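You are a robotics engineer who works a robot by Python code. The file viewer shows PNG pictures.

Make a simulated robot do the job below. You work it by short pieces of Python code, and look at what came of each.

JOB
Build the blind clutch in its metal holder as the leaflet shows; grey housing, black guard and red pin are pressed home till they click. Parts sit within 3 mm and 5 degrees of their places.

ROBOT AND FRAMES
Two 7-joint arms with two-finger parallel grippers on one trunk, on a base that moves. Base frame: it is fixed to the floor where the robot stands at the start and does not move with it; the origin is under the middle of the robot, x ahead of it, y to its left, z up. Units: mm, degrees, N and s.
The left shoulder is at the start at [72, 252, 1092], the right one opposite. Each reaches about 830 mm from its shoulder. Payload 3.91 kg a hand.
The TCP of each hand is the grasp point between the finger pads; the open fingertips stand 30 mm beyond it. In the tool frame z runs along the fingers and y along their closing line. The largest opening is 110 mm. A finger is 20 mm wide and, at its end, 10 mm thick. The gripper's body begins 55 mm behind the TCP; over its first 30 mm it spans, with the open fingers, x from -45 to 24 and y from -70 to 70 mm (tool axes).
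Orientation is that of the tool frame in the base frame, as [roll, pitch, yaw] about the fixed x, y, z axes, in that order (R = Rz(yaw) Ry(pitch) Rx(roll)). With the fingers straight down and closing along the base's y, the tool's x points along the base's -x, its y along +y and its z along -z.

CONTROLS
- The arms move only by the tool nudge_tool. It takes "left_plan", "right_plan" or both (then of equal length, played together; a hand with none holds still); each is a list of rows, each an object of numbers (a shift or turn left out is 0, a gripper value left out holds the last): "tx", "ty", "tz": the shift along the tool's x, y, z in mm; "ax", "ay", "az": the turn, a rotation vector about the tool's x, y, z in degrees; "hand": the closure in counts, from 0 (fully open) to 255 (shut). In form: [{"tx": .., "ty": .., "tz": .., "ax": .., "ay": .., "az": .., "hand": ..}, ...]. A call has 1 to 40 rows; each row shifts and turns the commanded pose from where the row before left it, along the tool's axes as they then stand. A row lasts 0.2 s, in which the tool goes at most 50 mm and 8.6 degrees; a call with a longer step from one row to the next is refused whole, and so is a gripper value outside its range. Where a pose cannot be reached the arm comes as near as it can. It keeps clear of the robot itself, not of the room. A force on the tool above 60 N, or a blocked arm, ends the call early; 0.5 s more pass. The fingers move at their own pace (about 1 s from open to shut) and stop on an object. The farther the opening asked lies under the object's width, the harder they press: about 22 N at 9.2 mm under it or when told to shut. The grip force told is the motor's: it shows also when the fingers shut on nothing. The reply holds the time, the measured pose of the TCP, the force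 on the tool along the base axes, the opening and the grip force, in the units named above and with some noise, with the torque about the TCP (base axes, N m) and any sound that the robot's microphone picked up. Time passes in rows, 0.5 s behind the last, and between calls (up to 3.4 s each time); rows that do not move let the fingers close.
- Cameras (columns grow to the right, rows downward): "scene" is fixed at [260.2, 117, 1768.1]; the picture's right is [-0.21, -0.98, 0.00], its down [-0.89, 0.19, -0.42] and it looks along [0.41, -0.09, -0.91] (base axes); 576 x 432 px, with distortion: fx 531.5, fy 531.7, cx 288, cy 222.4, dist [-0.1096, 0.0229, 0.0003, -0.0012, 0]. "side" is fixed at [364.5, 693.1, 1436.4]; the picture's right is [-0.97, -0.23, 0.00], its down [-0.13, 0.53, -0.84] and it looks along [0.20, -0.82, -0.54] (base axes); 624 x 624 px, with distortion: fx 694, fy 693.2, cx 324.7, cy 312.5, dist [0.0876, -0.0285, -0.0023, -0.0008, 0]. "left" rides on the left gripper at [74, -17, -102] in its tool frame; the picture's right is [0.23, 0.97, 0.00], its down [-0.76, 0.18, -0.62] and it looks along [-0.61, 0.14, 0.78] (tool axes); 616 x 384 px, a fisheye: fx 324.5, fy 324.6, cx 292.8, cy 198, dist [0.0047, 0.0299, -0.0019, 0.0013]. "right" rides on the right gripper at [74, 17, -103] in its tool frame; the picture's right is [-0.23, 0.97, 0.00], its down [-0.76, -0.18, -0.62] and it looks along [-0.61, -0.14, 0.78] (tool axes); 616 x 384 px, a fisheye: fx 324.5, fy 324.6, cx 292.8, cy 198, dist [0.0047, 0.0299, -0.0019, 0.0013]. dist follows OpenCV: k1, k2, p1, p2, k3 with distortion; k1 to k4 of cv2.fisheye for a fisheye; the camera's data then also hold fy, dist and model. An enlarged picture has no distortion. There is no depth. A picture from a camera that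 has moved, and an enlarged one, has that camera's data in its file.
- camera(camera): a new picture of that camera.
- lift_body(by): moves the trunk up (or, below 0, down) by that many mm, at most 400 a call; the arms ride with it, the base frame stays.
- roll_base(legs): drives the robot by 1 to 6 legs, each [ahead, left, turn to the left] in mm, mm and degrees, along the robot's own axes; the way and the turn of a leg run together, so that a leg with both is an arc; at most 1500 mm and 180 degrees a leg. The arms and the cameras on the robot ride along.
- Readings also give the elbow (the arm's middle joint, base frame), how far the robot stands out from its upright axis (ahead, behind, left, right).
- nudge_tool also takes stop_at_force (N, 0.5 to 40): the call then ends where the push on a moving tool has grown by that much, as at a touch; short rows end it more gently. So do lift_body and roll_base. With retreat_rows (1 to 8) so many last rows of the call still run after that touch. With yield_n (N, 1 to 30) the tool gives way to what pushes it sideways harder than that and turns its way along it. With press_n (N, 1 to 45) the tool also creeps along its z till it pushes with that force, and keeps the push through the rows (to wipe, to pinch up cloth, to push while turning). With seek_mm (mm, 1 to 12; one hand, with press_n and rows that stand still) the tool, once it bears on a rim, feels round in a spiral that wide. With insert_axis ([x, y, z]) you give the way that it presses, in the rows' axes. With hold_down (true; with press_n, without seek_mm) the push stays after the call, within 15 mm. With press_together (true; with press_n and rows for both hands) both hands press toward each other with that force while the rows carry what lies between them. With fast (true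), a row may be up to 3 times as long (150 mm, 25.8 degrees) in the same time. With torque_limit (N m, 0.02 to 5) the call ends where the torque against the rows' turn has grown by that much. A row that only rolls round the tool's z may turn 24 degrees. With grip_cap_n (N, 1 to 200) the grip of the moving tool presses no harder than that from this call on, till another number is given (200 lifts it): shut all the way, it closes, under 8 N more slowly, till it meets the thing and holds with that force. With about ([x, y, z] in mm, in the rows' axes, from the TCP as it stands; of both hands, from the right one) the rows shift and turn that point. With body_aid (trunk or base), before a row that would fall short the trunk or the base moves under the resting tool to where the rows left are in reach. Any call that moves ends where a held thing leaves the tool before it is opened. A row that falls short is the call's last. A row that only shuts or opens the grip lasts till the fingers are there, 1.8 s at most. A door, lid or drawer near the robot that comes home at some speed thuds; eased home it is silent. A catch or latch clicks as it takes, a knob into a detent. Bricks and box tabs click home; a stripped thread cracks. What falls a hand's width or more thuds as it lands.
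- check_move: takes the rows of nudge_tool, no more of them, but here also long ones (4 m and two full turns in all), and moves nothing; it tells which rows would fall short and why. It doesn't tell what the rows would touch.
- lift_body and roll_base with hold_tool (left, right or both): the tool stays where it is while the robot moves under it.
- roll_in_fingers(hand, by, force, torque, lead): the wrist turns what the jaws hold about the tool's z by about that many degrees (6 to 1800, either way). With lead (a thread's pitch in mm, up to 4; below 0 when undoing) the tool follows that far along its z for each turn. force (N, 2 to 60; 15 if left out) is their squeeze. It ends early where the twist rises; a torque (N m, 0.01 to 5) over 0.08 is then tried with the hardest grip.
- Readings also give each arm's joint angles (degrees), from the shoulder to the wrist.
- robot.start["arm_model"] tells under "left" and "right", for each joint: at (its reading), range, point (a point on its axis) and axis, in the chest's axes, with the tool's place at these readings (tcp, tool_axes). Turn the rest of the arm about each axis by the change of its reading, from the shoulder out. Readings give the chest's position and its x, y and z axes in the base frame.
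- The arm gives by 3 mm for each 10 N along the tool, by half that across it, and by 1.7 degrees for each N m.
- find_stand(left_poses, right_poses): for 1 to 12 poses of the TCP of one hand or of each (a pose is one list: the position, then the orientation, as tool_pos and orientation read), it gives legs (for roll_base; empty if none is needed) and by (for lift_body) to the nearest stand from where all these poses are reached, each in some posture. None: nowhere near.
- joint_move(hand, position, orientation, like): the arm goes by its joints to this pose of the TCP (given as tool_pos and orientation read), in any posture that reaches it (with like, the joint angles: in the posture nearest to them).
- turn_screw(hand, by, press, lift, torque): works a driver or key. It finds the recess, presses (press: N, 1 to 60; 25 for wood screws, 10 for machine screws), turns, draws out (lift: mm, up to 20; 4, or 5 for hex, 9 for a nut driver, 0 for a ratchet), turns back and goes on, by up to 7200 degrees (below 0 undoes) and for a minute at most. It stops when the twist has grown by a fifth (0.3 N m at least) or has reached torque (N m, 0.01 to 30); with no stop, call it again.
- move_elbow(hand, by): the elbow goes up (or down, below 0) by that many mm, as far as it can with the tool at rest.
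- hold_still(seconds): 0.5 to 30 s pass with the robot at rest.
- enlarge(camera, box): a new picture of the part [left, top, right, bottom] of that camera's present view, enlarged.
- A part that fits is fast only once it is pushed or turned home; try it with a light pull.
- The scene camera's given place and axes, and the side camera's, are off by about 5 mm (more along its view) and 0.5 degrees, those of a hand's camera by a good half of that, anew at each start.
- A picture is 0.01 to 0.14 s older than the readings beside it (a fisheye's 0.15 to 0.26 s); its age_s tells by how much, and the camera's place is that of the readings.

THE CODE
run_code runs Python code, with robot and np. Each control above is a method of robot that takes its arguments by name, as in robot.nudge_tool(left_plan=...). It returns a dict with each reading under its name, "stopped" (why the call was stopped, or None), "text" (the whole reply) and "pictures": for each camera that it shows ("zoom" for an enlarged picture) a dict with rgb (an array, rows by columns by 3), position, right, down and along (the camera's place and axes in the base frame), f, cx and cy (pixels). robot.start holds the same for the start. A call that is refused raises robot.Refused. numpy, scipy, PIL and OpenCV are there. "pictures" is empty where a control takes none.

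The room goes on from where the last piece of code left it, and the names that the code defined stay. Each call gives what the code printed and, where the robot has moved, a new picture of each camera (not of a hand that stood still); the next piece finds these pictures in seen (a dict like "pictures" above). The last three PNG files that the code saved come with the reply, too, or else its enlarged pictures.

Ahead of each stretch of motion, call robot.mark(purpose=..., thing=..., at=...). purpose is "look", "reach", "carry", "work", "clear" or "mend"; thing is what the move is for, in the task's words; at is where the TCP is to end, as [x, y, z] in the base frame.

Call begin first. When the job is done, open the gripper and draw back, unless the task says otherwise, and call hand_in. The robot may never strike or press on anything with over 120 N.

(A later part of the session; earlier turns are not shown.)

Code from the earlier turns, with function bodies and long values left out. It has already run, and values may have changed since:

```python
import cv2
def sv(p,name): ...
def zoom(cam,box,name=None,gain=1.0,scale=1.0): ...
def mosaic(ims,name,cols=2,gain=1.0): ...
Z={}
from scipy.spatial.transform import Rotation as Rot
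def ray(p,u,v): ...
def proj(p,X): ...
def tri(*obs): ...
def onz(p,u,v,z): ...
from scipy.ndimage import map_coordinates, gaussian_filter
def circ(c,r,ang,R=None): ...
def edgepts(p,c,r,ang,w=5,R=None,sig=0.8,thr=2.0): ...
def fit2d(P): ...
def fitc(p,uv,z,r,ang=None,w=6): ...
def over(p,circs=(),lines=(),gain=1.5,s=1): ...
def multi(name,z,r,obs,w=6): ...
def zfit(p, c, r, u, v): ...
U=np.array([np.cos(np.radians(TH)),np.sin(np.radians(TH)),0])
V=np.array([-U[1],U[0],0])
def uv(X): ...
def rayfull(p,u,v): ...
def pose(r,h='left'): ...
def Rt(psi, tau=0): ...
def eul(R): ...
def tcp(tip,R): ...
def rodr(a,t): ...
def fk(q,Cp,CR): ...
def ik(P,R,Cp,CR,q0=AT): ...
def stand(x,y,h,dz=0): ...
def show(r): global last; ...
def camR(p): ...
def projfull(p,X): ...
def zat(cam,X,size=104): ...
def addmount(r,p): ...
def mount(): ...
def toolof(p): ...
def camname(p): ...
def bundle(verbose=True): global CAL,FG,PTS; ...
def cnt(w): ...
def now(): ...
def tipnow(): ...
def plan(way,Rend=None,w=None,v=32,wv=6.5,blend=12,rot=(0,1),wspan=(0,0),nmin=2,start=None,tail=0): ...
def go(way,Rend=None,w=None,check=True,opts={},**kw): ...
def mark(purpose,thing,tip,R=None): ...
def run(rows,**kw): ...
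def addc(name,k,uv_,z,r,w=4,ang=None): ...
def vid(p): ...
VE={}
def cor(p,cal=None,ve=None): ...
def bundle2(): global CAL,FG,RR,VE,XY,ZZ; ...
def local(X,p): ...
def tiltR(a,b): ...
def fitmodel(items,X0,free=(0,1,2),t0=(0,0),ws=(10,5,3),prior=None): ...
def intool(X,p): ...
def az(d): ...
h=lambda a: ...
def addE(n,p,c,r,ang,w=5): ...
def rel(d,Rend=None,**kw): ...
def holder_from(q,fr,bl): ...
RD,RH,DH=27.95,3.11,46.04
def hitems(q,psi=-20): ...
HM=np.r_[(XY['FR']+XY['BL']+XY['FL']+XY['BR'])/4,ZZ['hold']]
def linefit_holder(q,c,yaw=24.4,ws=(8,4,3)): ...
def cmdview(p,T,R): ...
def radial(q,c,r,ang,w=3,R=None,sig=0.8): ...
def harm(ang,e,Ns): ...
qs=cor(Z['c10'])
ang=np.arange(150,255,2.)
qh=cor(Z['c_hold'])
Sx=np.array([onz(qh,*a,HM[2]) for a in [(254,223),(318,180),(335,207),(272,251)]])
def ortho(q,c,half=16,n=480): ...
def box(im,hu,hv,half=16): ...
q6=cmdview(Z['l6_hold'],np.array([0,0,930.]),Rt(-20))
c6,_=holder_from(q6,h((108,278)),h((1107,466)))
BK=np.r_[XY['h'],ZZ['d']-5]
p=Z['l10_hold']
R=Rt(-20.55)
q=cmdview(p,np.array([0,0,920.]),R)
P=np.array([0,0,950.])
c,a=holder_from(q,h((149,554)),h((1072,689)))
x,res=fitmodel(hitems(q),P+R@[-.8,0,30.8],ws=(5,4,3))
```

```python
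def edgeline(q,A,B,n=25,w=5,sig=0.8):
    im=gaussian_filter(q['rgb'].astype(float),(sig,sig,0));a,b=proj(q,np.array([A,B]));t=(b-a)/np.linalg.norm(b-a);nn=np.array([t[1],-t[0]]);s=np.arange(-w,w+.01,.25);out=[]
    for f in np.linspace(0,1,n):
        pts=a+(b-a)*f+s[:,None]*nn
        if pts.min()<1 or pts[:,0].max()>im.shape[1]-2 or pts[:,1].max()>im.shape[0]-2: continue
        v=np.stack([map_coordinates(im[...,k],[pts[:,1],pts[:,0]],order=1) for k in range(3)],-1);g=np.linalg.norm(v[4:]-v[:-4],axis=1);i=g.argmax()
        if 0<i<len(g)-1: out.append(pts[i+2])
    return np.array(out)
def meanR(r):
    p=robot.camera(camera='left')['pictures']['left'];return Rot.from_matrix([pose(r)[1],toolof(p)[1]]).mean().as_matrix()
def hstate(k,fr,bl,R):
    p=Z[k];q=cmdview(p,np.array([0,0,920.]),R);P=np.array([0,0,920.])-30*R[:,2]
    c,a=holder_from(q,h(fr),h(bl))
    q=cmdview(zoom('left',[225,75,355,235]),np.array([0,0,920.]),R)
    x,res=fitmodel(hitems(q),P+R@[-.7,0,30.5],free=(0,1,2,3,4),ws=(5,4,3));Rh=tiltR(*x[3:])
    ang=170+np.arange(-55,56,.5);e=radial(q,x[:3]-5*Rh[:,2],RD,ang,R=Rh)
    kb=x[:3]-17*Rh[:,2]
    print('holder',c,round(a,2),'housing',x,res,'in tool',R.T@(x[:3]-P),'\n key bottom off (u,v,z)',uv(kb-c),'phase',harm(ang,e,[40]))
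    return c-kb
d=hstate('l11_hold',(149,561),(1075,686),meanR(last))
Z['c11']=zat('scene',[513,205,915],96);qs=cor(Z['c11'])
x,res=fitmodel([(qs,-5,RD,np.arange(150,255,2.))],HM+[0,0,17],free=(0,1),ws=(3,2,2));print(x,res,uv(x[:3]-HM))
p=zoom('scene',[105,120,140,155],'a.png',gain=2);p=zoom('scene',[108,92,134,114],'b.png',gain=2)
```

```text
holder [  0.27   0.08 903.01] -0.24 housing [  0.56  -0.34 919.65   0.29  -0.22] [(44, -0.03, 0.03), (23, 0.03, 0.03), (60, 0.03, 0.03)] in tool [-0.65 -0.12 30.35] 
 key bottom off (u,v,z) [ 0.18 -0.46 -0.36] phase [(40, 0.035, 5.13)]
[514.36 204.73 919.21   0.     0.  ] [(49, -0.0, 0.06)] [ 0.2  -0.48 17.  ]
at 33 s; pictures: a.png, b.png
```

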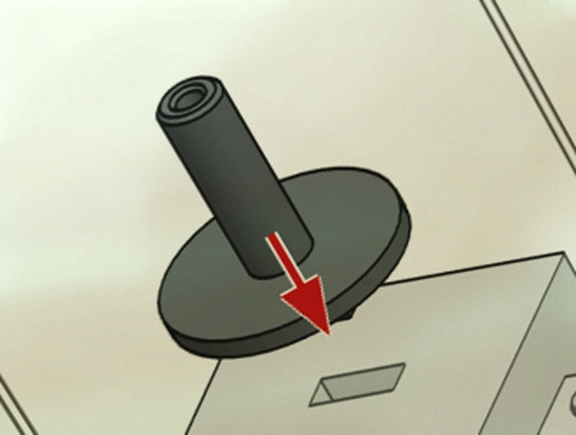

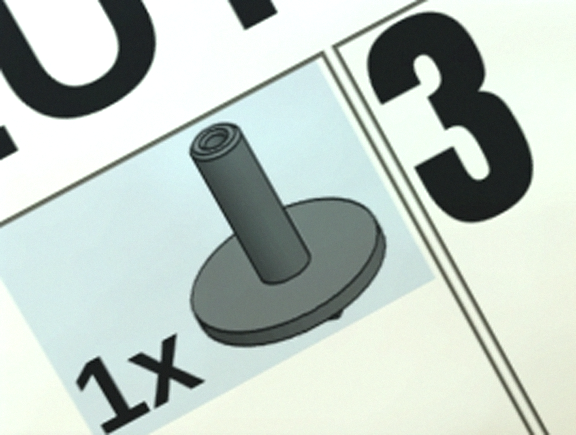

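```python
def step(d,R,dyaw=0,about_z=30,Rend=None):
    """one row: the point about_z along the tool moves by d (base axes) while the tool turns to Rend or by dyaw"""
    Rn=Rot.from_euler('z',dyaw,degrees=True).as_matrix()@R if Rend is None else Rend
    t=R.T@(np.array(d,float)+about_z*(R[:,2]-Rn[:,2]));a=np.degrees(Rot.from_matrix(R.T@Rn).as_rotvec())
    return {k:round(float(v),4) for k,v in zip(['tx','ty','tz','ax','ay','az'],np.r_[t,a])}
mark("mend","grey housing",[513.5,205.3,920])
R=Rt(-21.4)
r=run([{'tz':-3.0},step(-0.1*U+0.4*V,R,1.1)])
Z['l12_hold']=zoom('left',[170,20,410,260],'a.png',gain=1.5,scale=2)
```

```text
stopped: None | t 33.4 | tcp [514.7, 204.2, 950.1] [179.7, 0.2, 160.3] | tip [514.85 204.31 920.1 ] | F [1.1, 3.7, 3.2] [0.15, -0.04, -0.02] | w 14.0 21.7 | q [127.5, 76.4, -88.6, 129.6, -83.6, 95.5, -126.1]
  >> left joints allow a turn about the tool's z of: [40.0, -290.0]
   tip(cam) [514.71 204.38 920.22] [179.63   0.1  160.23]
at 33 s; pictures: scene, side, a.png
```

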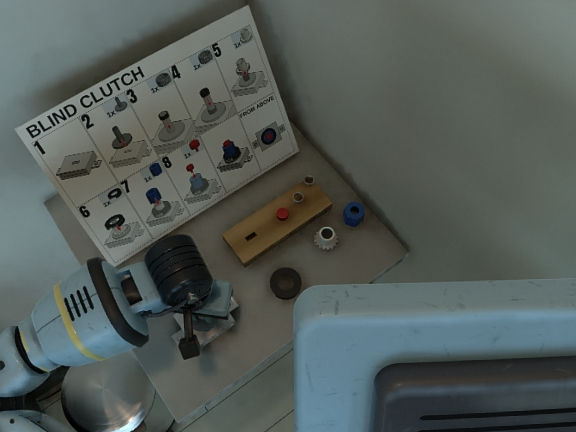

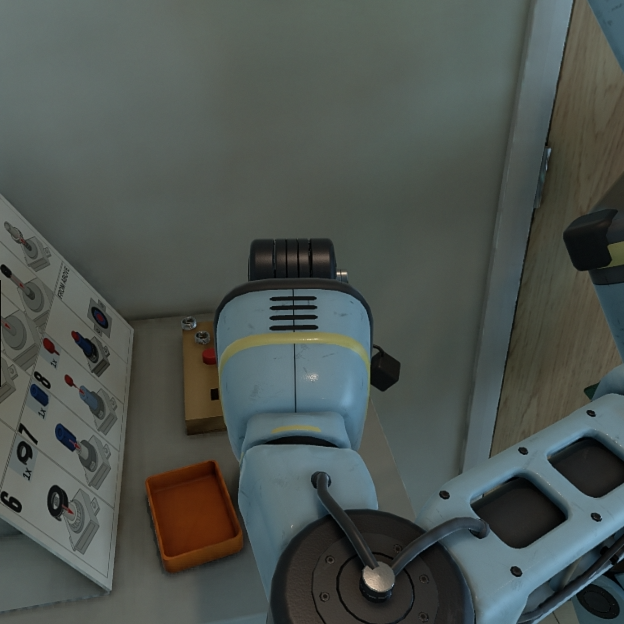

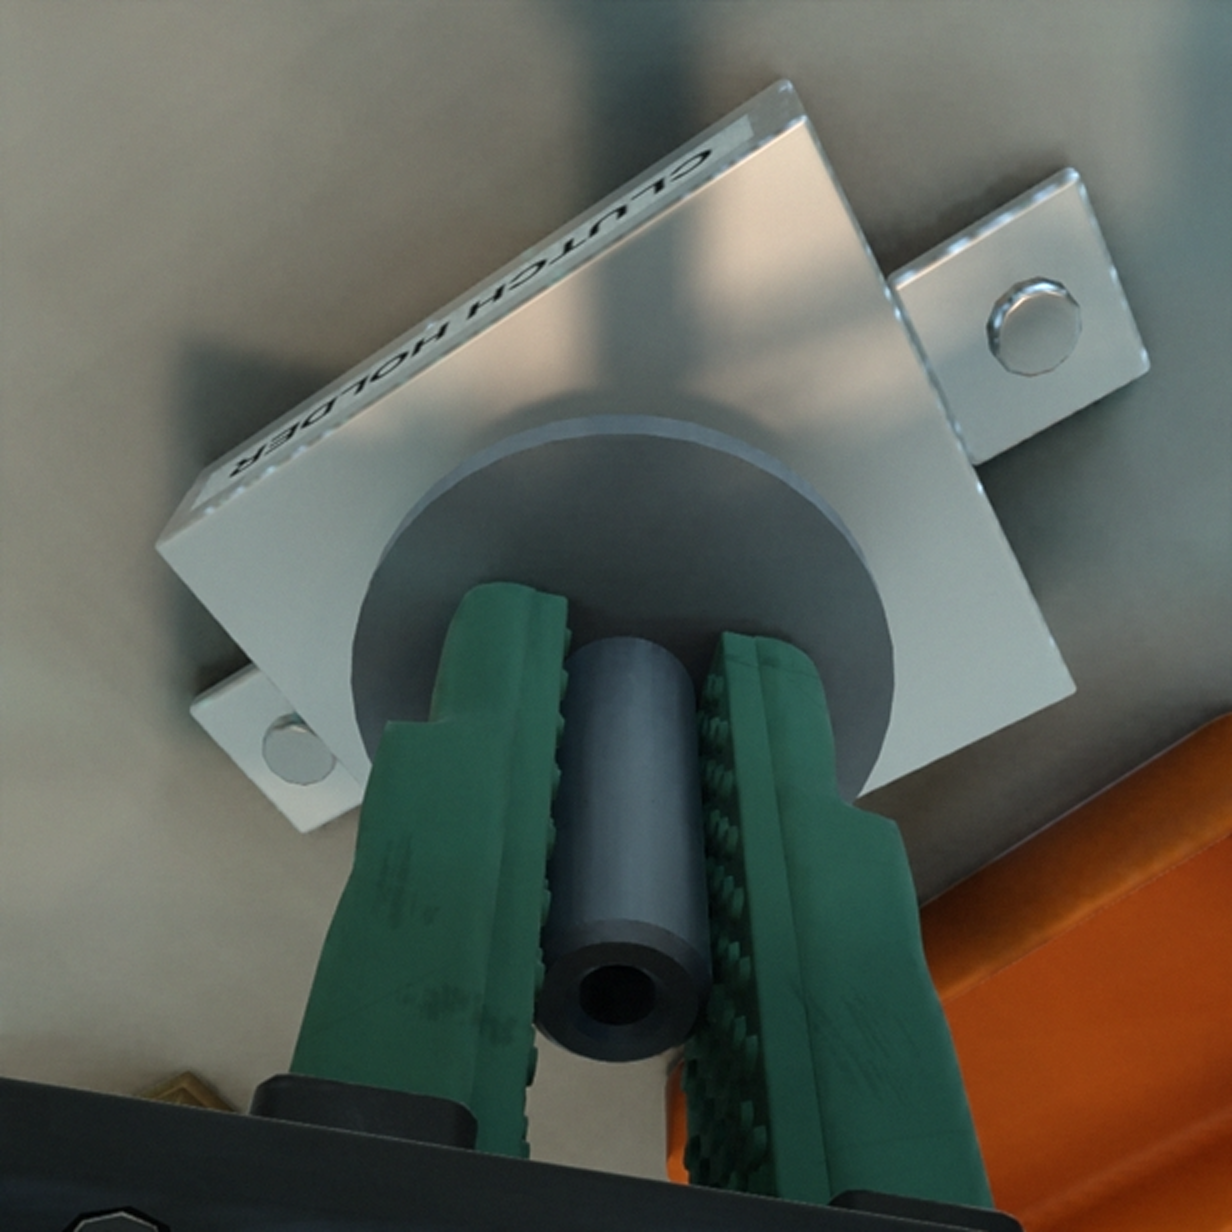

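```python
R=meanR(last);d=hstate('l12_hold',(155,548),(1078,690),R)
d=np.array([d[0],d[1],0])-0.2*V+0.22*np.array([1.0,3.4,0]);print(d)
r=run([step(d+[0,0,2.2],R,-0.3),{'tx':0.0}])
Z['l13_hold']=zoom('left',[170,20,410,260],'a.png',gain=1.5,scale=2)
```

```text
holder [  0.05   0.85 902.75] 0.35 housing [  0.58  -0.32 919.66   0.29  -0.39] [(43, -0.03, 0.03), (23, 0.03, 0.03), (60, 0.03, 0.03)] in tool [-0.65 -0.11 30.35] 
 key bottom off (u,v,z) [ 0.14 -1.25 -0.09] phase [(40, 0.036, 6.67)]
[-0.34  1.65  0.  ]
stopped: None | t 34.0 | tcp [513.9, 204.8, 950.0] [179.9, 0.3, 160.3] | tip [514.07 204.8  920.  ] | F [0.1, -0.2, 0.9] [0.01, 0.0, -0.01] | w 14.0 21.5 | q [127.5, 76.8, -88.4, 129.7, -83.3, 95.5, -126.3]
  >> left joints allow a turn about the tool's z of: [40.0, -290.0]
   tip(cam) [512.86 204.99 920.01] [179.92   0.08 160.33]
at 34 s; pictures: scene, side, a.png
```

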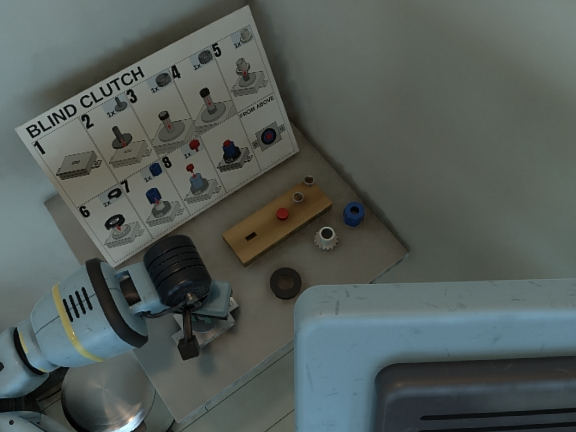

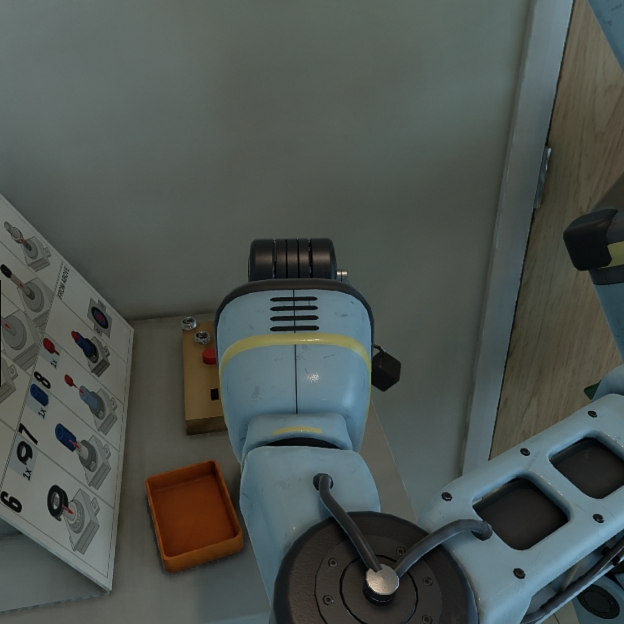

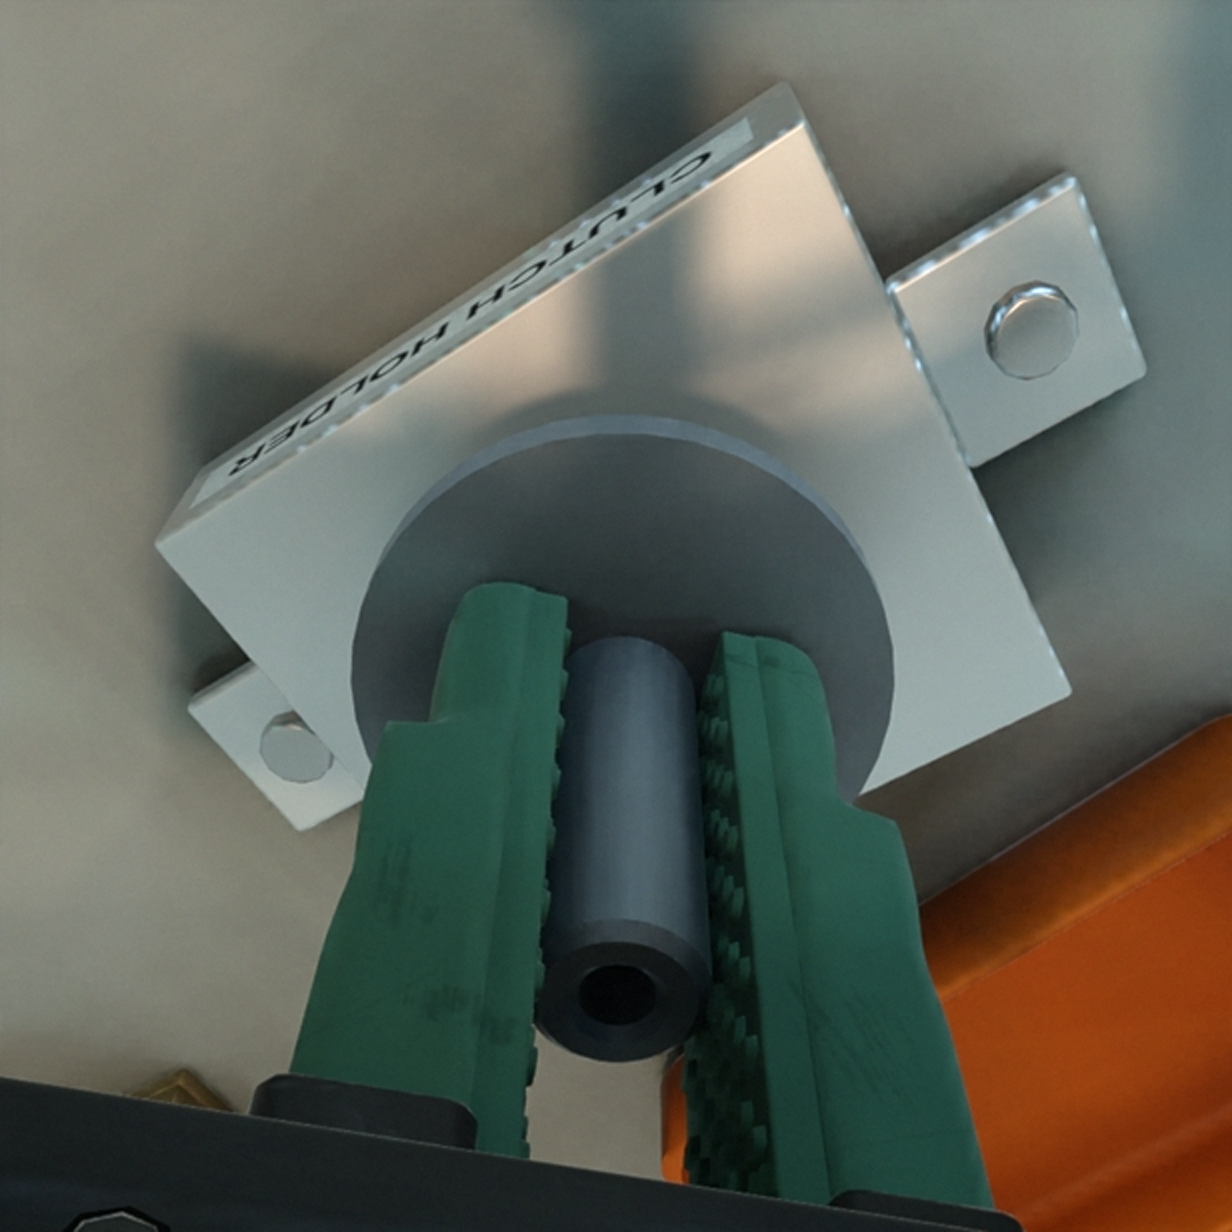

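```python
R=meanR(last);d=hstate('l13_hold',(154,545),(1073,693),R)
def scenedisc(dz=17):
    qs=cor(zat('scene',[513,205,915],96));x,res=fitmodel([(qs,-5,RD,np.arange(150,255,2.))],HM+[0,0,dz],free=(0,1),ws=(4,2,2));print('scene',res,uv(x[:3]-HM))
scenedisc(17-d[2])
```

```text
holder [  0.27   0.39 902.22] 0.08 housing [  0.57  -0.32 919.66   0.05  -0.34] [(44, -0.01, 0.03), (23, 0.02, 0.03), (60, 0.03, 0.04)] in tool [-0.64 -0.11 30.34] 
 key bottom off (u,v,z) [ 0.07 -0.8   0.44] phase [(40, 0.033, 6.77)]
scene [(50, -0.01, 0.06)] [-0.06  0.09 17.44]
at 34 s; pictures: 162_zoom.png, 164_zoom.png
```

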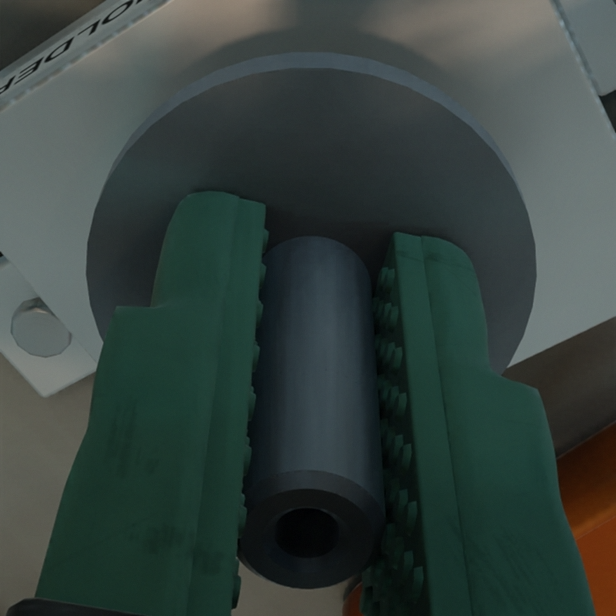

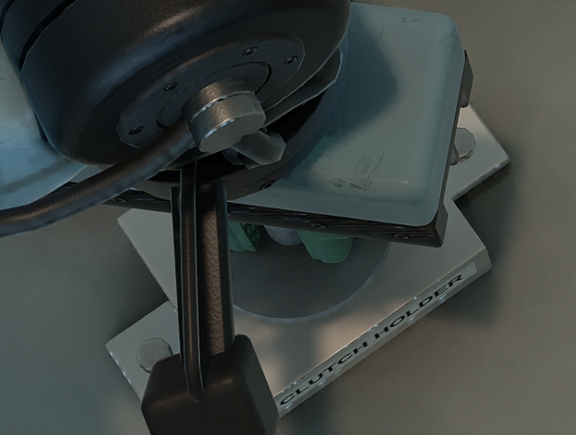

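```python
HU=np.mean([np.linalg.norm(XY['FR']-XY['BR']),np.linalg.norm(XY['FL']-XY['BL'])])/2;HV=np.mean([np.linalg.norm(XY['FR']-XY['FL']),np.linalg.norm(XY['BR']-XY['BL'])])/2;print(HU,HV)
Z['l14_hold']=zoom('left',[170,20,410,260],'a.png',gain=1.5,scale=2)
def track(p0,p1,pts,rad=14,srch=40):
    out=[]
    for u_,v_ in pts:
        a=cv2.getRectSubPix(p0['rgb'],(2*rad+1,2*rad+1),(float(u_),float(v_)));ui,vi=int(round(u_)),int(round(v_));b=cv2.getRectSubPix(p1['rgb'],(2*(rad+srch)+1,)*2,(ui,vi))
        m=cv2.matchTemplate(b,a,cv2.TM_CCOEFF_NORMED);j,i=np.unravel_index(m.argmax(),m.shape)
        f=lambda l,c,r:0.5*(l-r)/(l-2*c+r)
        out.append((ui+i-srch+f(*m[j,i-1:i+2]),vi+j-srch+f(*m[j-1:j+2,i])))
    return np.array(out)
t=track(Z['l13_hold'],Z['l14_hold'],[h((154,545)),h((1073,693))]);t2=(t+.5)*2-.5;print(t2,Z['l14_hold']['position'],Z['l13_hold']['position'],Z['l14_hold']['age_s'],eul(toolof(Z['l14_hold'])[1]))
d=hstate('l14_hold',t2[0],t2[1],toolof(Z['l14_hold'])[1]);scenedisc(17-d[2])
```

```text
34.62245188980435 39.616065613453536
[[ 153.86  545.24]
 [1072.95  692.96]] [ 437.5  213.8 1052.2] [ 437.5  213.8 1052.2] 0.168 [179.92   0.08 160.33]
holder [  0.24   0.38 902.23] 0.11 housing [  0.57  -0.33 919.67   0.09  -0.25] [(44, -0.02, 0.02), (23, 0.0, 0.03), (60, 0.03, 0.03)] in tool [-0.64 -0.12 30.33] 
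 key bottom off (u,v,z) [ 0.08 -0.79  0.44] phase [(40, 0.033, 6.61)]
scene [(49, -0.01, 0.07)] [-0.05  0.05 17.44]
at 34 s; pictures: a.png
```

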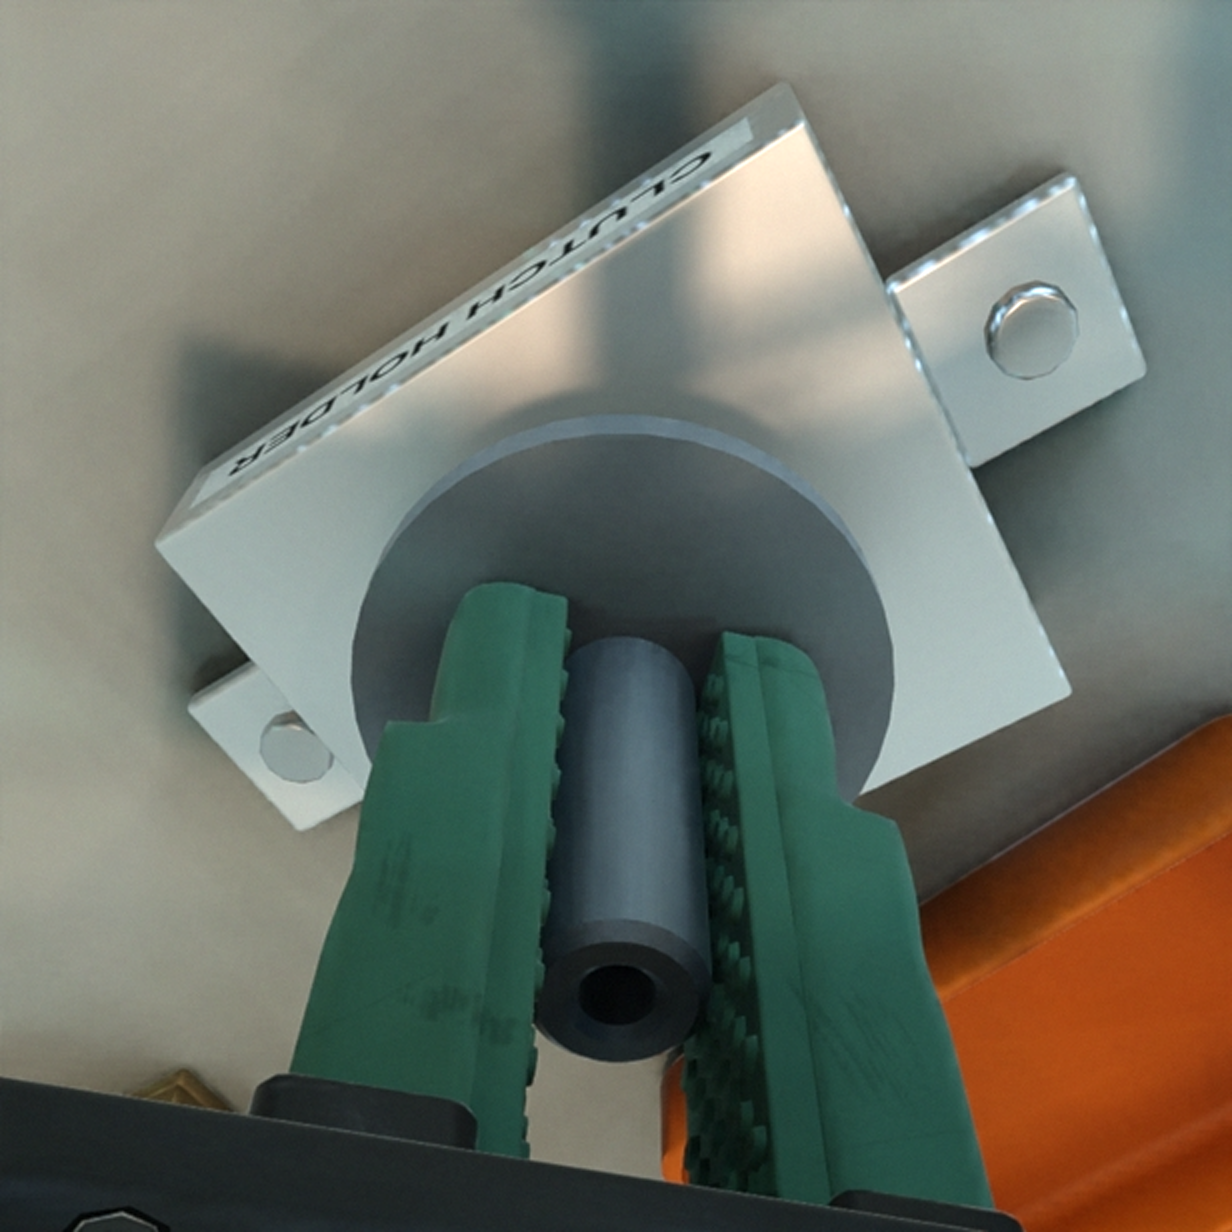

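```python
r=robot.hold_still(seconds=0.5);show(r)
def hnow(k):
    Z[k]=zoom('left',[170,20,410,260]);t=track(Z['l13_hold'],Z[k],[h((154,545)),h((1073,693))]);t2=(t+.5)*2-.5
    d=hstate(k,t2[0],t2[1],meanR(last));scenedisc(17-d[2]);sv(Z[k],'a.png');return d
d=hnow('l15_hold')
```

```text
stopped: None | t 34.5 | tcp [514.1, 205.0, 950.1] [179.9, 0.3, 160.3] | tip [514.27 205.   920.1 ] | F [-0.9, 0.5, -0.2] [0.05, 0.0, 0.01] | w 14.0 21.7 | q [127.5, 76.8, -88.4, 129.7, -83.4, 95.6, -126.3]
holder [  0.88  -0.32 901.71] -0.02 housing [  0.56  -0.33 919.69   0.07  -0.36] [(44, -0.02, 0.03), (23, 0.03, 0.03), (60, 0.03, 0.03)] in tool [-0.64 -0.12 30.32] 
 key bottom off (u,v,z) [-0.19  0.1   0.98] phase [(40, 0.033, 6.62)]
scene [(50, -0.01, 0.06)] [ 0.07  0.21 17.98]
at 34 s; pictures: scene, side, a.png
```

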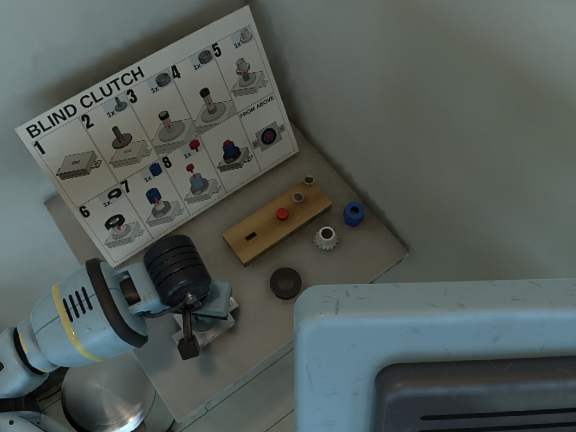

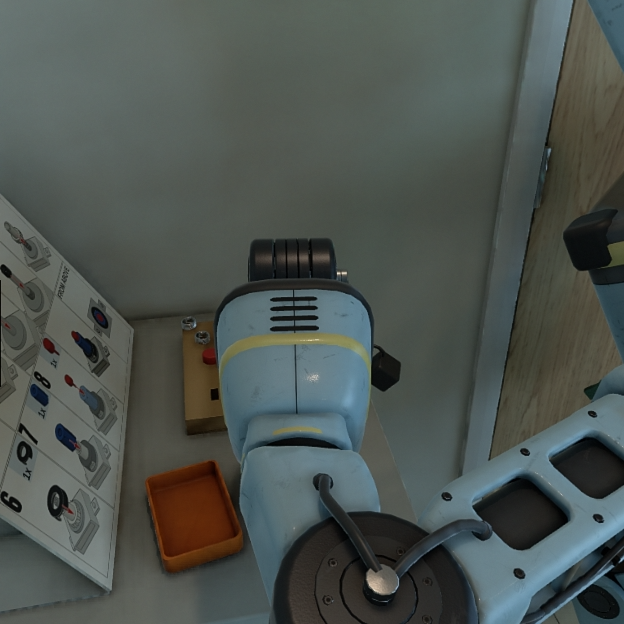

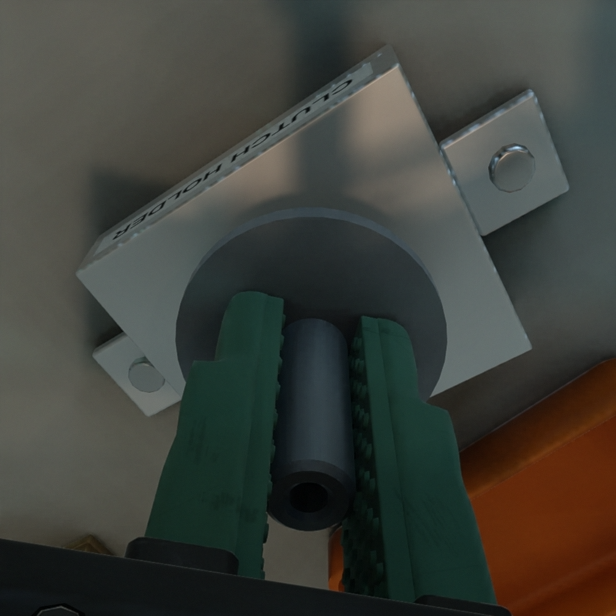

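```python
mark("work","grey housing",[513.8,205,907.5])
R=Rt(-19.7)
r=run([step(-0.25*V,R),{'tz':0.4},{'tz':0.6},{'tz':0.8},{'tz':1.2}]+[{'tz':2.0}]*6,stop_at_force=6)
r=robot.hold_still(seconds=0.5);show(r)
Z['l16']=zoom('left',[170,20,410,260],'a.png',gain=1.5,scale=2)
```

```text
stopped: stopped in row 7 (left hand): the force on the tool changed by as much as was asked; the commanded pose now lies on the row's line, as far along as the tool got | t 36.4 | tcp [513.6, 203.9, 950.3] [179.9, 0.3, 160.3] | tip [513.77 203.9  920.3 ] | F [-0.4, -0.3, 0.9] [0.0, -0.04, 0.01] | w 14.0 22.0 | q [127.3, 76.8, -88.3, 129.6, -83.5, 95.5, -126.3]
  >> left joints allow a turn about the tool's z of: [40.0, -290.0]
  >> stopped in row 7 (left hand): the force on the tool changed by as much as was asked; the commanded pose now lies on the row's line, as far along as the tool got
   tip(cam) [513.35 205.77 919.09] [179.86   0.06 160.36]
stopped: None | t 36.9 | tcp [513.6, 203.9, 950.3] [179.9, 0.3, 160.3] | tip [513.77 203.9  920.3 ] | F [0.5, 0.2, 1.1] [0.0, -0.03, -0.02] | w 14.0 21.8 | q [127.3, 76.8, -88.3, 129.6, -83.5, 95.5, -126.3]
at 37 s; pictures: scene, side, a.png
```

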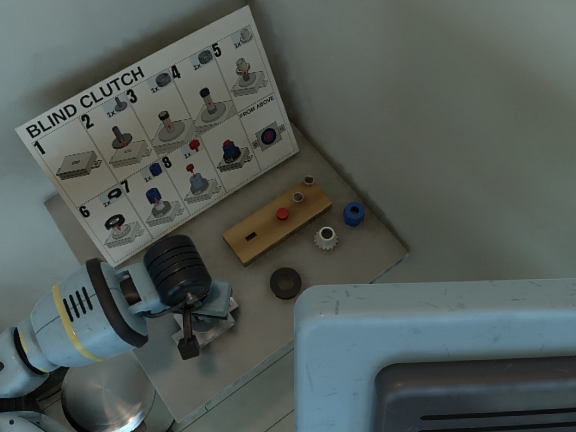

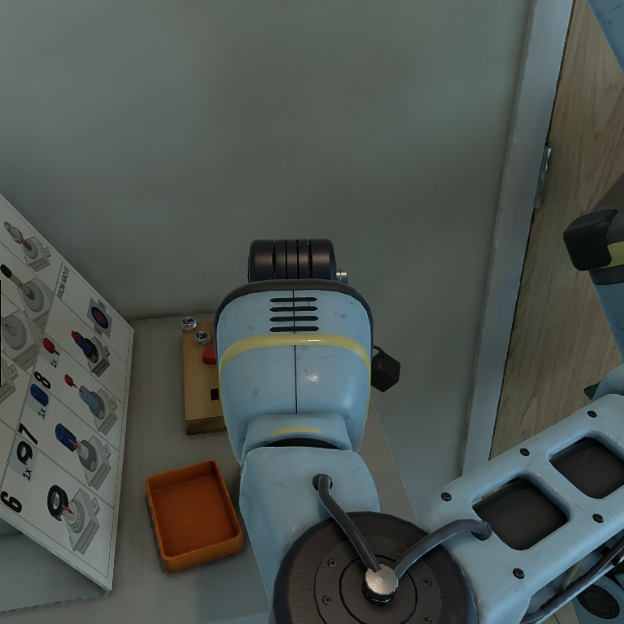

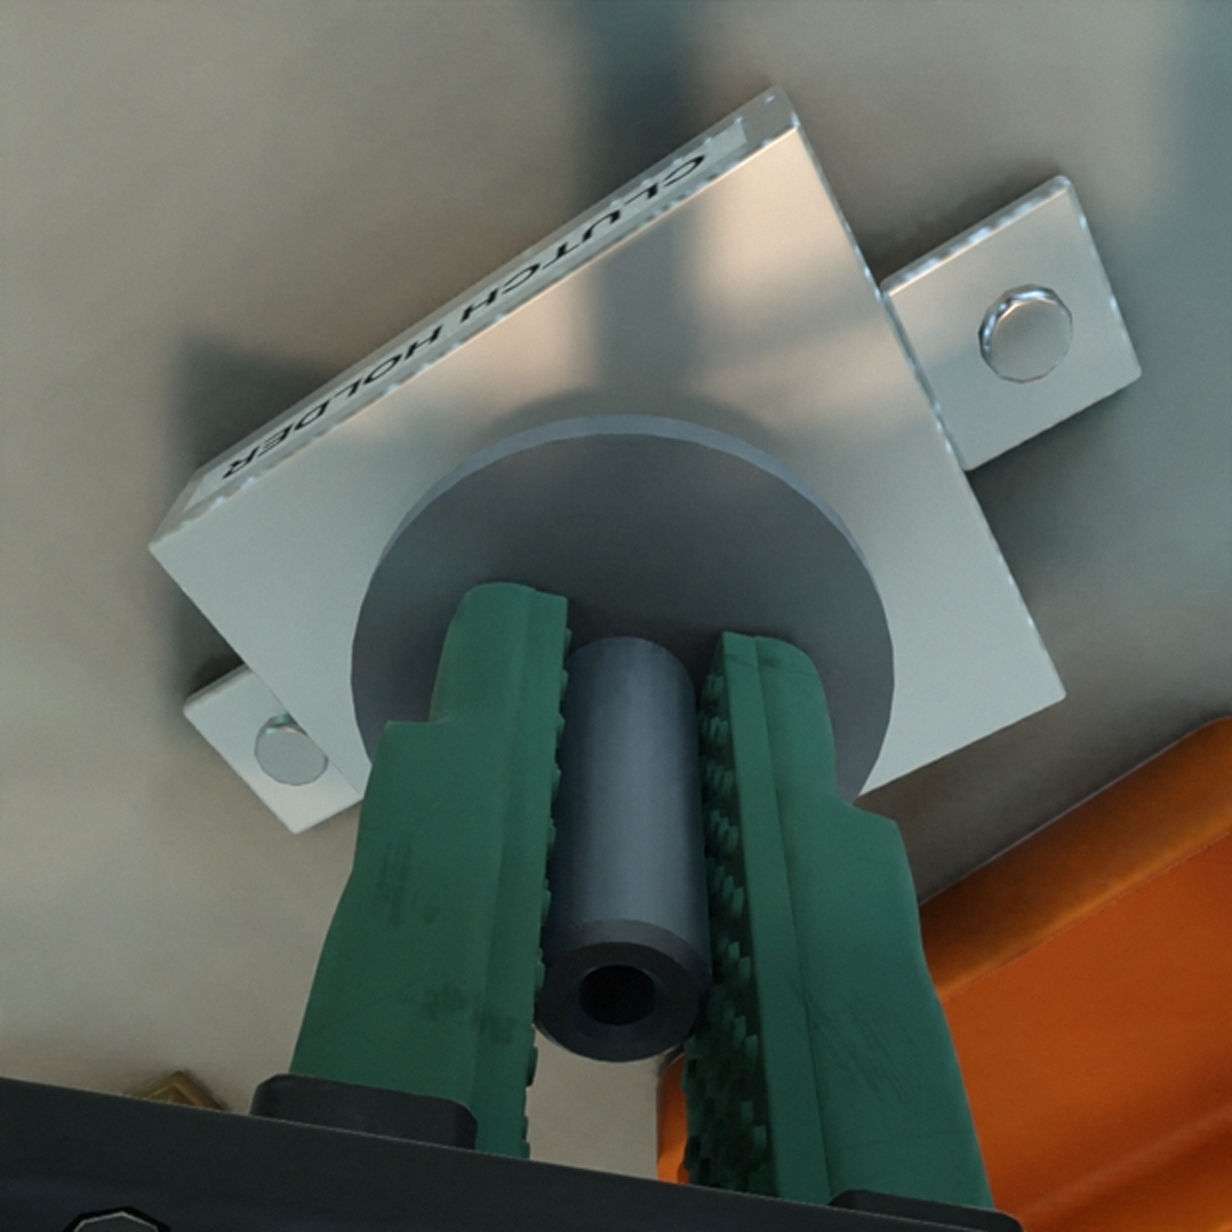

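```python
d=hnow('l16_hold')
def zavg(cam,box,n=6):
    ps=[zoom(cam,box) for i in range(n)];p=dict(ps[0]);p['rgb']=np.mean([a['rgb'] for a in ps],0).astype(np.float32);return p
R=meanR(last);T=np.array([0,0,920.]);P=T-30*R[:,2]
pa=zavg('left',[258,182,322,246]);qa=cmdview(pa,T,R)
pb=zavg('left',[225,75,355,235]);qb=cmdview(pb,T,R)
x,res=fitmodel(hitems(qb),P+R@[-.7,0,30.5],free=(0,1,2,3,4),ws=(5,4,3));Rh=tiltR(*x[3:])
for dz,rr in [(DH,RH),(47.3,4.25),(47.3,6.2),(46,7.45)]:
    c=x[:3]+dz*Rh[:,2];c2,r2,res,_=fitc(qa,proj(qa,c)[0],c[2],rr,w=5);a2=np.arange(0,360,1.);e2=np.clip(radial(qa,c2,r2,a2,sig=1.2),-.08,.08)
    print(dz,c2-c,r2,harm(a2,e2,range(8,49,2)))
def st(im): return np.clip((im/np.percentile(im[150:450,200:420],95))*220,0,255).astype(np.uint8)
mosaic([st(pa['rgb']),st(pb['rgb'])],'a.png')
ims=[]
for k,zt,xx in [('l2_hous',105.6,(-1.77,.31)),('l3_hous',35.3,(-.82,.22)),('l6_h',33.25,(-.91,-.16))]:
    q=cmdview(Z[k],T,Rt(-20));ims.append((q,np.array([0,0,950.])+Rt(-20)@[*xx,zt]))
ims.append((qb,x[:3]));o=[]
for q,c in ims:
    g=ortho(q,c,30,600).astype(float).mean(2);g=gaussian_filter(g,2)/(gaussian_filter(g,12)+1);o.append(np.repeat(np.clip(128+(g-.99)*2500,0,255).astype(np.uint8)[...,None],3,2))
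mosaic(o,'b.png')
```

```text
holder [  0.52  -0.31 902.41] 0.04 housing [  0.56  -0.34 919.7    0.07  -0.37] [(44, -0.02, 0.03), (23, 0.03, 0.03), (60, 0.03, 0.03)] in tool [-0.64 -0.13 30.3 ] 
 key bottom off (u,v,z) [ 0.13 -0.06  0.29] phase [(40, 0.035, 6.59)]
scene [(51, -0.01, 0.06)] [ 0.39 -0.1  17.29]
46.04 [0.04 0.03 0.  ] 3.1509834408851694 [(8, 0.007, 13.34), (14, 0.006, 5.97), (10, 0.003, 25.0)]
47.3 [-0.06  0.14  0.  ] 4.1274557933571 [(8, 0.009, 3.11), (12, 0.008, 12.88), (10, 0.007, 35.74)]
47.3 [-0.17  0.05  0.  ] 6.284297258526109 [(10, 0.011, 8.4), (8, 0.01, 39.75), (12, 0.008, 18.08)]
46 [-0.12  0.05  0.  ] 7.4921523189989765 [(8, 0.023, 36.4), (12, 0.013, 3.83), (22, 0.009, 13.68)]
at 37 s; pictures: a.png, b.png
```

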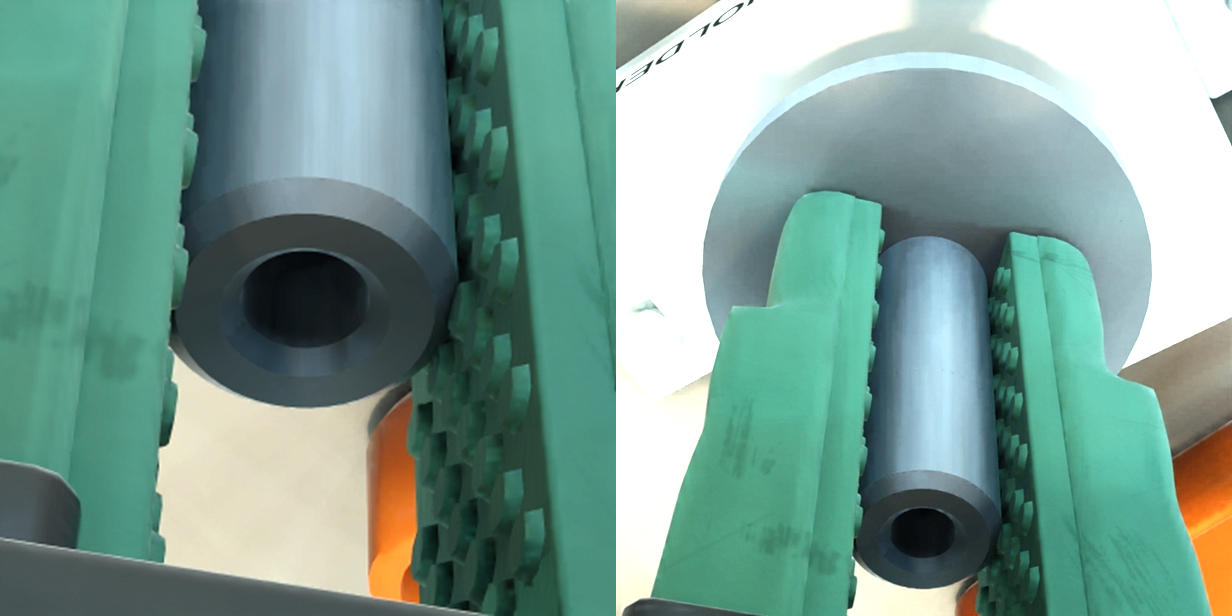

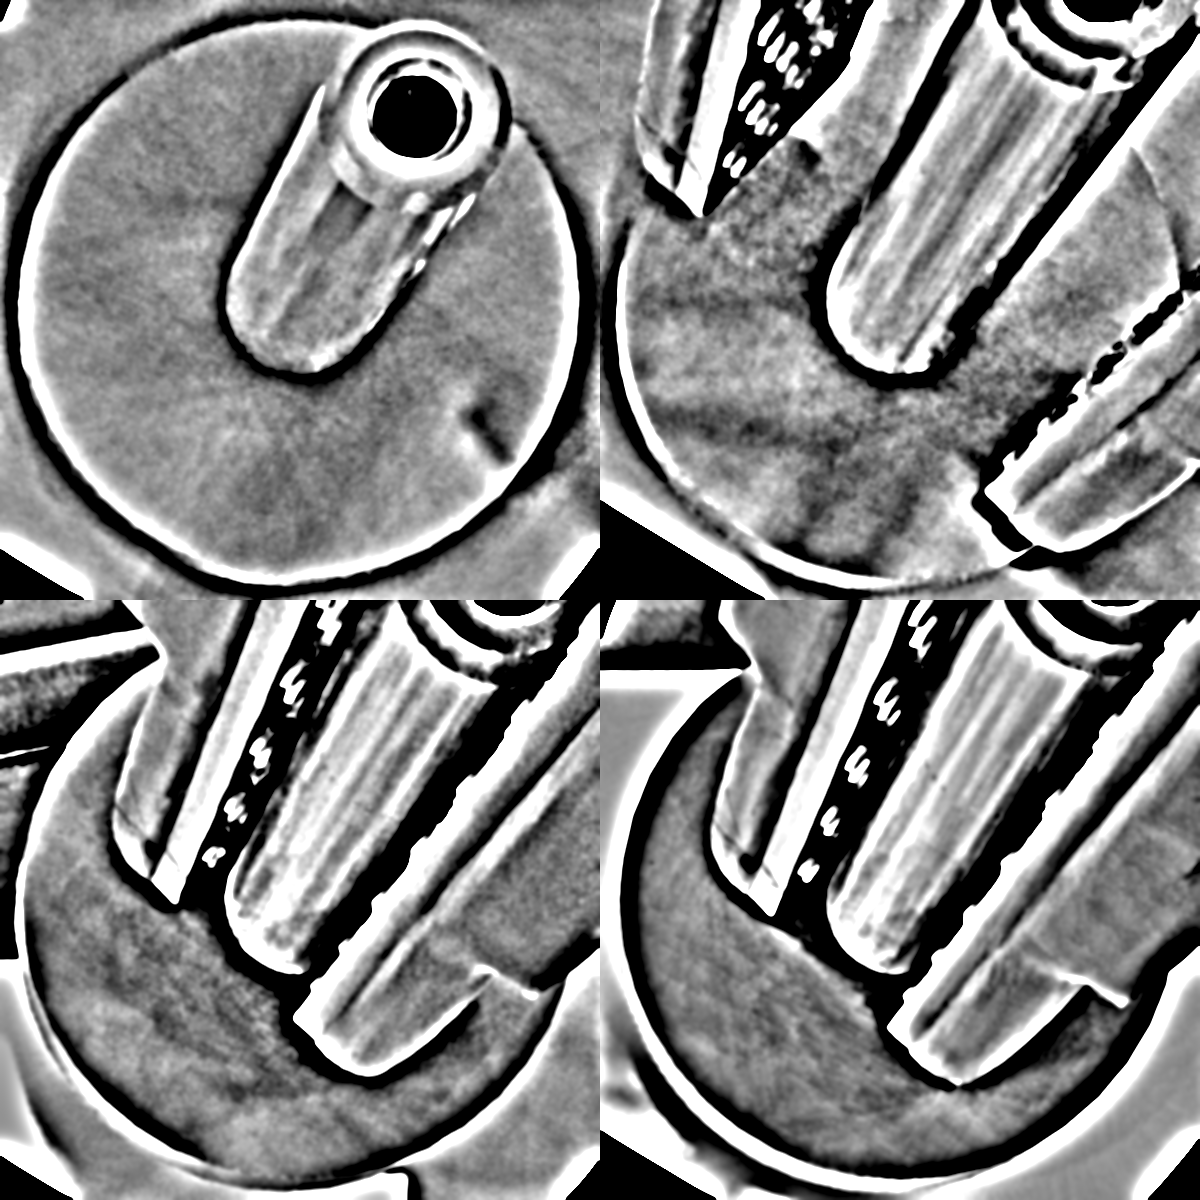

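```python
def unwrap(q,c,Rh=np.eye(3),r=7.49):
    a=np.radians(np.arange(110,236,.5));z=np.arange(44,1,-.065);A,Zz=np.meshgrid(a,z)
    G=np.stack([r*np.cos(A),r*np.sin(A),Zz],-1).reshape(-1,3)@Rh.T+c;m=proj(q,G).reshape(*A.shape,2).astype(np.float32)
    g=cv2.remap(np.asarray(q['rgb'],np.float32),m[...,0],m[...,1],cv2.INTER_CUBIC).mean(2)
    g=gaussian_filter(g,1.5);g=g/gaussian_filter(g,(14,0.1))-1;return g
G=[]
for k,zt,xx in [('l3_hous',35.3,(-.82,.22)),('l4_hous',33.25,(-.93,-.13)),('l6_h',33.25,(-.91,-.16)),('l9_h',30.44,(-.64,-.13))]:
    G.append(unwrap(cmdview(Z[k],T,Rt(-20)),np.array([0,0,950.])+Rt(-20)@[*xx,zt]))
pc=zavg('left',[250,120,334,204],8);G.append(unwrap(cmdview(pc,T,R),x[:3],Rh))
mosaic([np.repeat(np.clip(128+g*4000,0,255).astype(np.uint8)[...,None],3,2) for g in G],'a.png',cols=5)
for g in G[:-1]:
    m=cv2.matchTemplate(np.clip(G[-1][20:-20,20:-20],-.04,.04).astype(np.float32),np.clip(g[35:-35,70:-70],-.04,.04).astype(np.float32),cv2.TM_CCOEFF_NORMED);j,i=np.unravel_index(m.argmax(),m.shape);print('dz',(j-15)*.065,'turn',(i-50)*.5,m.max(),m.std())
```

```text
dz 0.195 turn 0.0 0.06924297 0.038325716
dz 0.065 turn 0.5 0.09281659 0.033962637
dz -0.065 turn 0.0 0.2834721 0.0628183
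dz 0.0 turn -0.5 0.23462158 0.051326614
at 37 s; pictures: a.png
```

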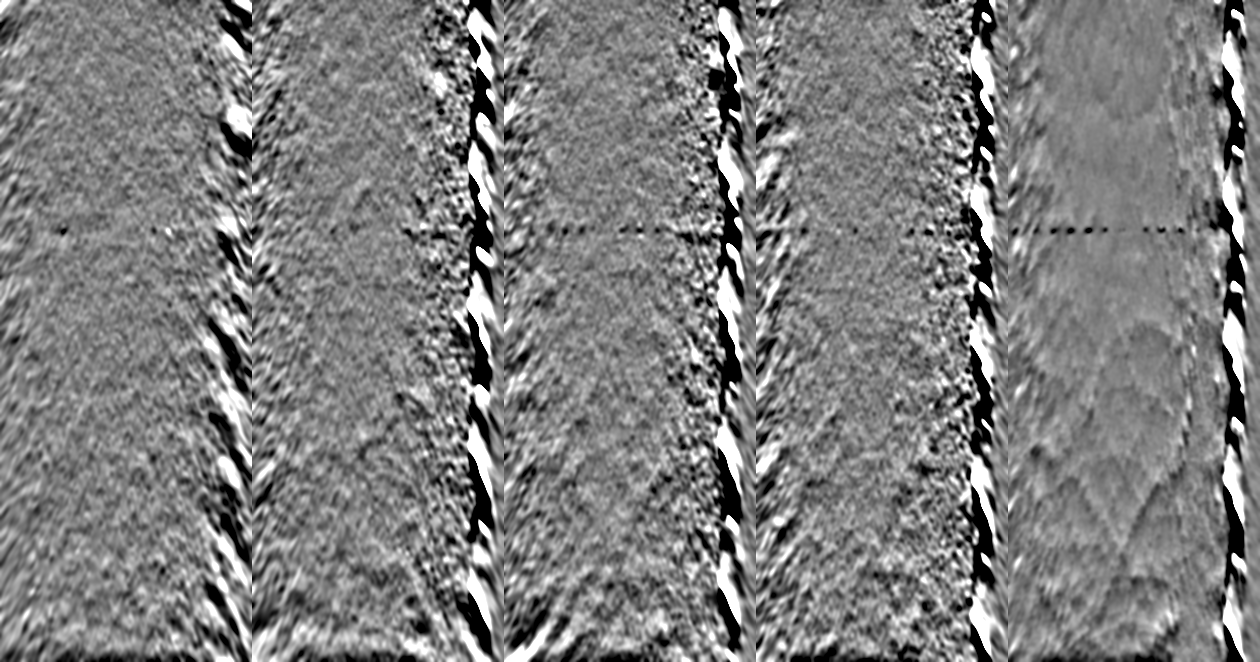

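```python
mark("work","grey housing",[513.8,205,907.5])
r=run([{'tx':0.0}]*6,press_n=25,hold_down=True)
def bear(n=2,lever=47.3):
    Fs=[];Ts=[]
    for i in range(n):
        r=robot.hold_still(seconds=0.6);show(r);Fs.append(r['left_ft_force']);Ts.append(r['left_wrist_torque'])
    F=np.mean(Fs,0);M=np.mean(Ts,0)*1000
    c=np.array([(-M[1]-lever*F[0])/F[2],(M[0]-lever*F[1])/F[2],0]);print('F',F,'M',M,'bears at (u,v)',uv(c))
bear()
```

```text
stopped: None | t 38.3 | tcp [512.6, 205.0, 949.0] [179.8, 0.8, 159.8] | tip [513.03 204.95 919.  ] | F [-1.3, 0.2, 22.8] [0.02, 0.06, -0.29] | w 14.0 22.0 | q [126.8, 77.0, -88.1, 129.7, -84.1, 95.1, -127.0]
  >> left joints allow a turn about the tool's z of: [40.0, -290.0]
   tip(cam) [514.79 207.   918.55] [179.9    0.65 159.73]
stopped: None | t 38.9 | tcp [512.6, 205.0, 949.0] [179.8, 0.9, 159.9] | tip [513.08 204.94 919.  ] | F [-1.2, 0.2, 23.1] [0.04, 0.05, -0.28] | w 14.0 21.9 | q [126.8, 77.0, -88.1, 129.7, -84.1, 95.1, -127.0]
stopped: None | t 39.5 | tcp [512.6, 204.9, 949.0] [179.8, 0.9, 159.9] | tip [513.08 204.84 919.  ] | F [-1.1, -0.5, 23.5] [-0.01, 0.09, -0.34] | w 14.0 22.3 | q [126.8, 77.0, -88.1, 129.7, -84.1, 95.1, -127.0]
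F [-1.15 -0.15 23.3 ] M [  15.   70. -310.] bears at (u,v) [-0.22  1.14  0.  ]
at 40 s; pictures: scene, side
```

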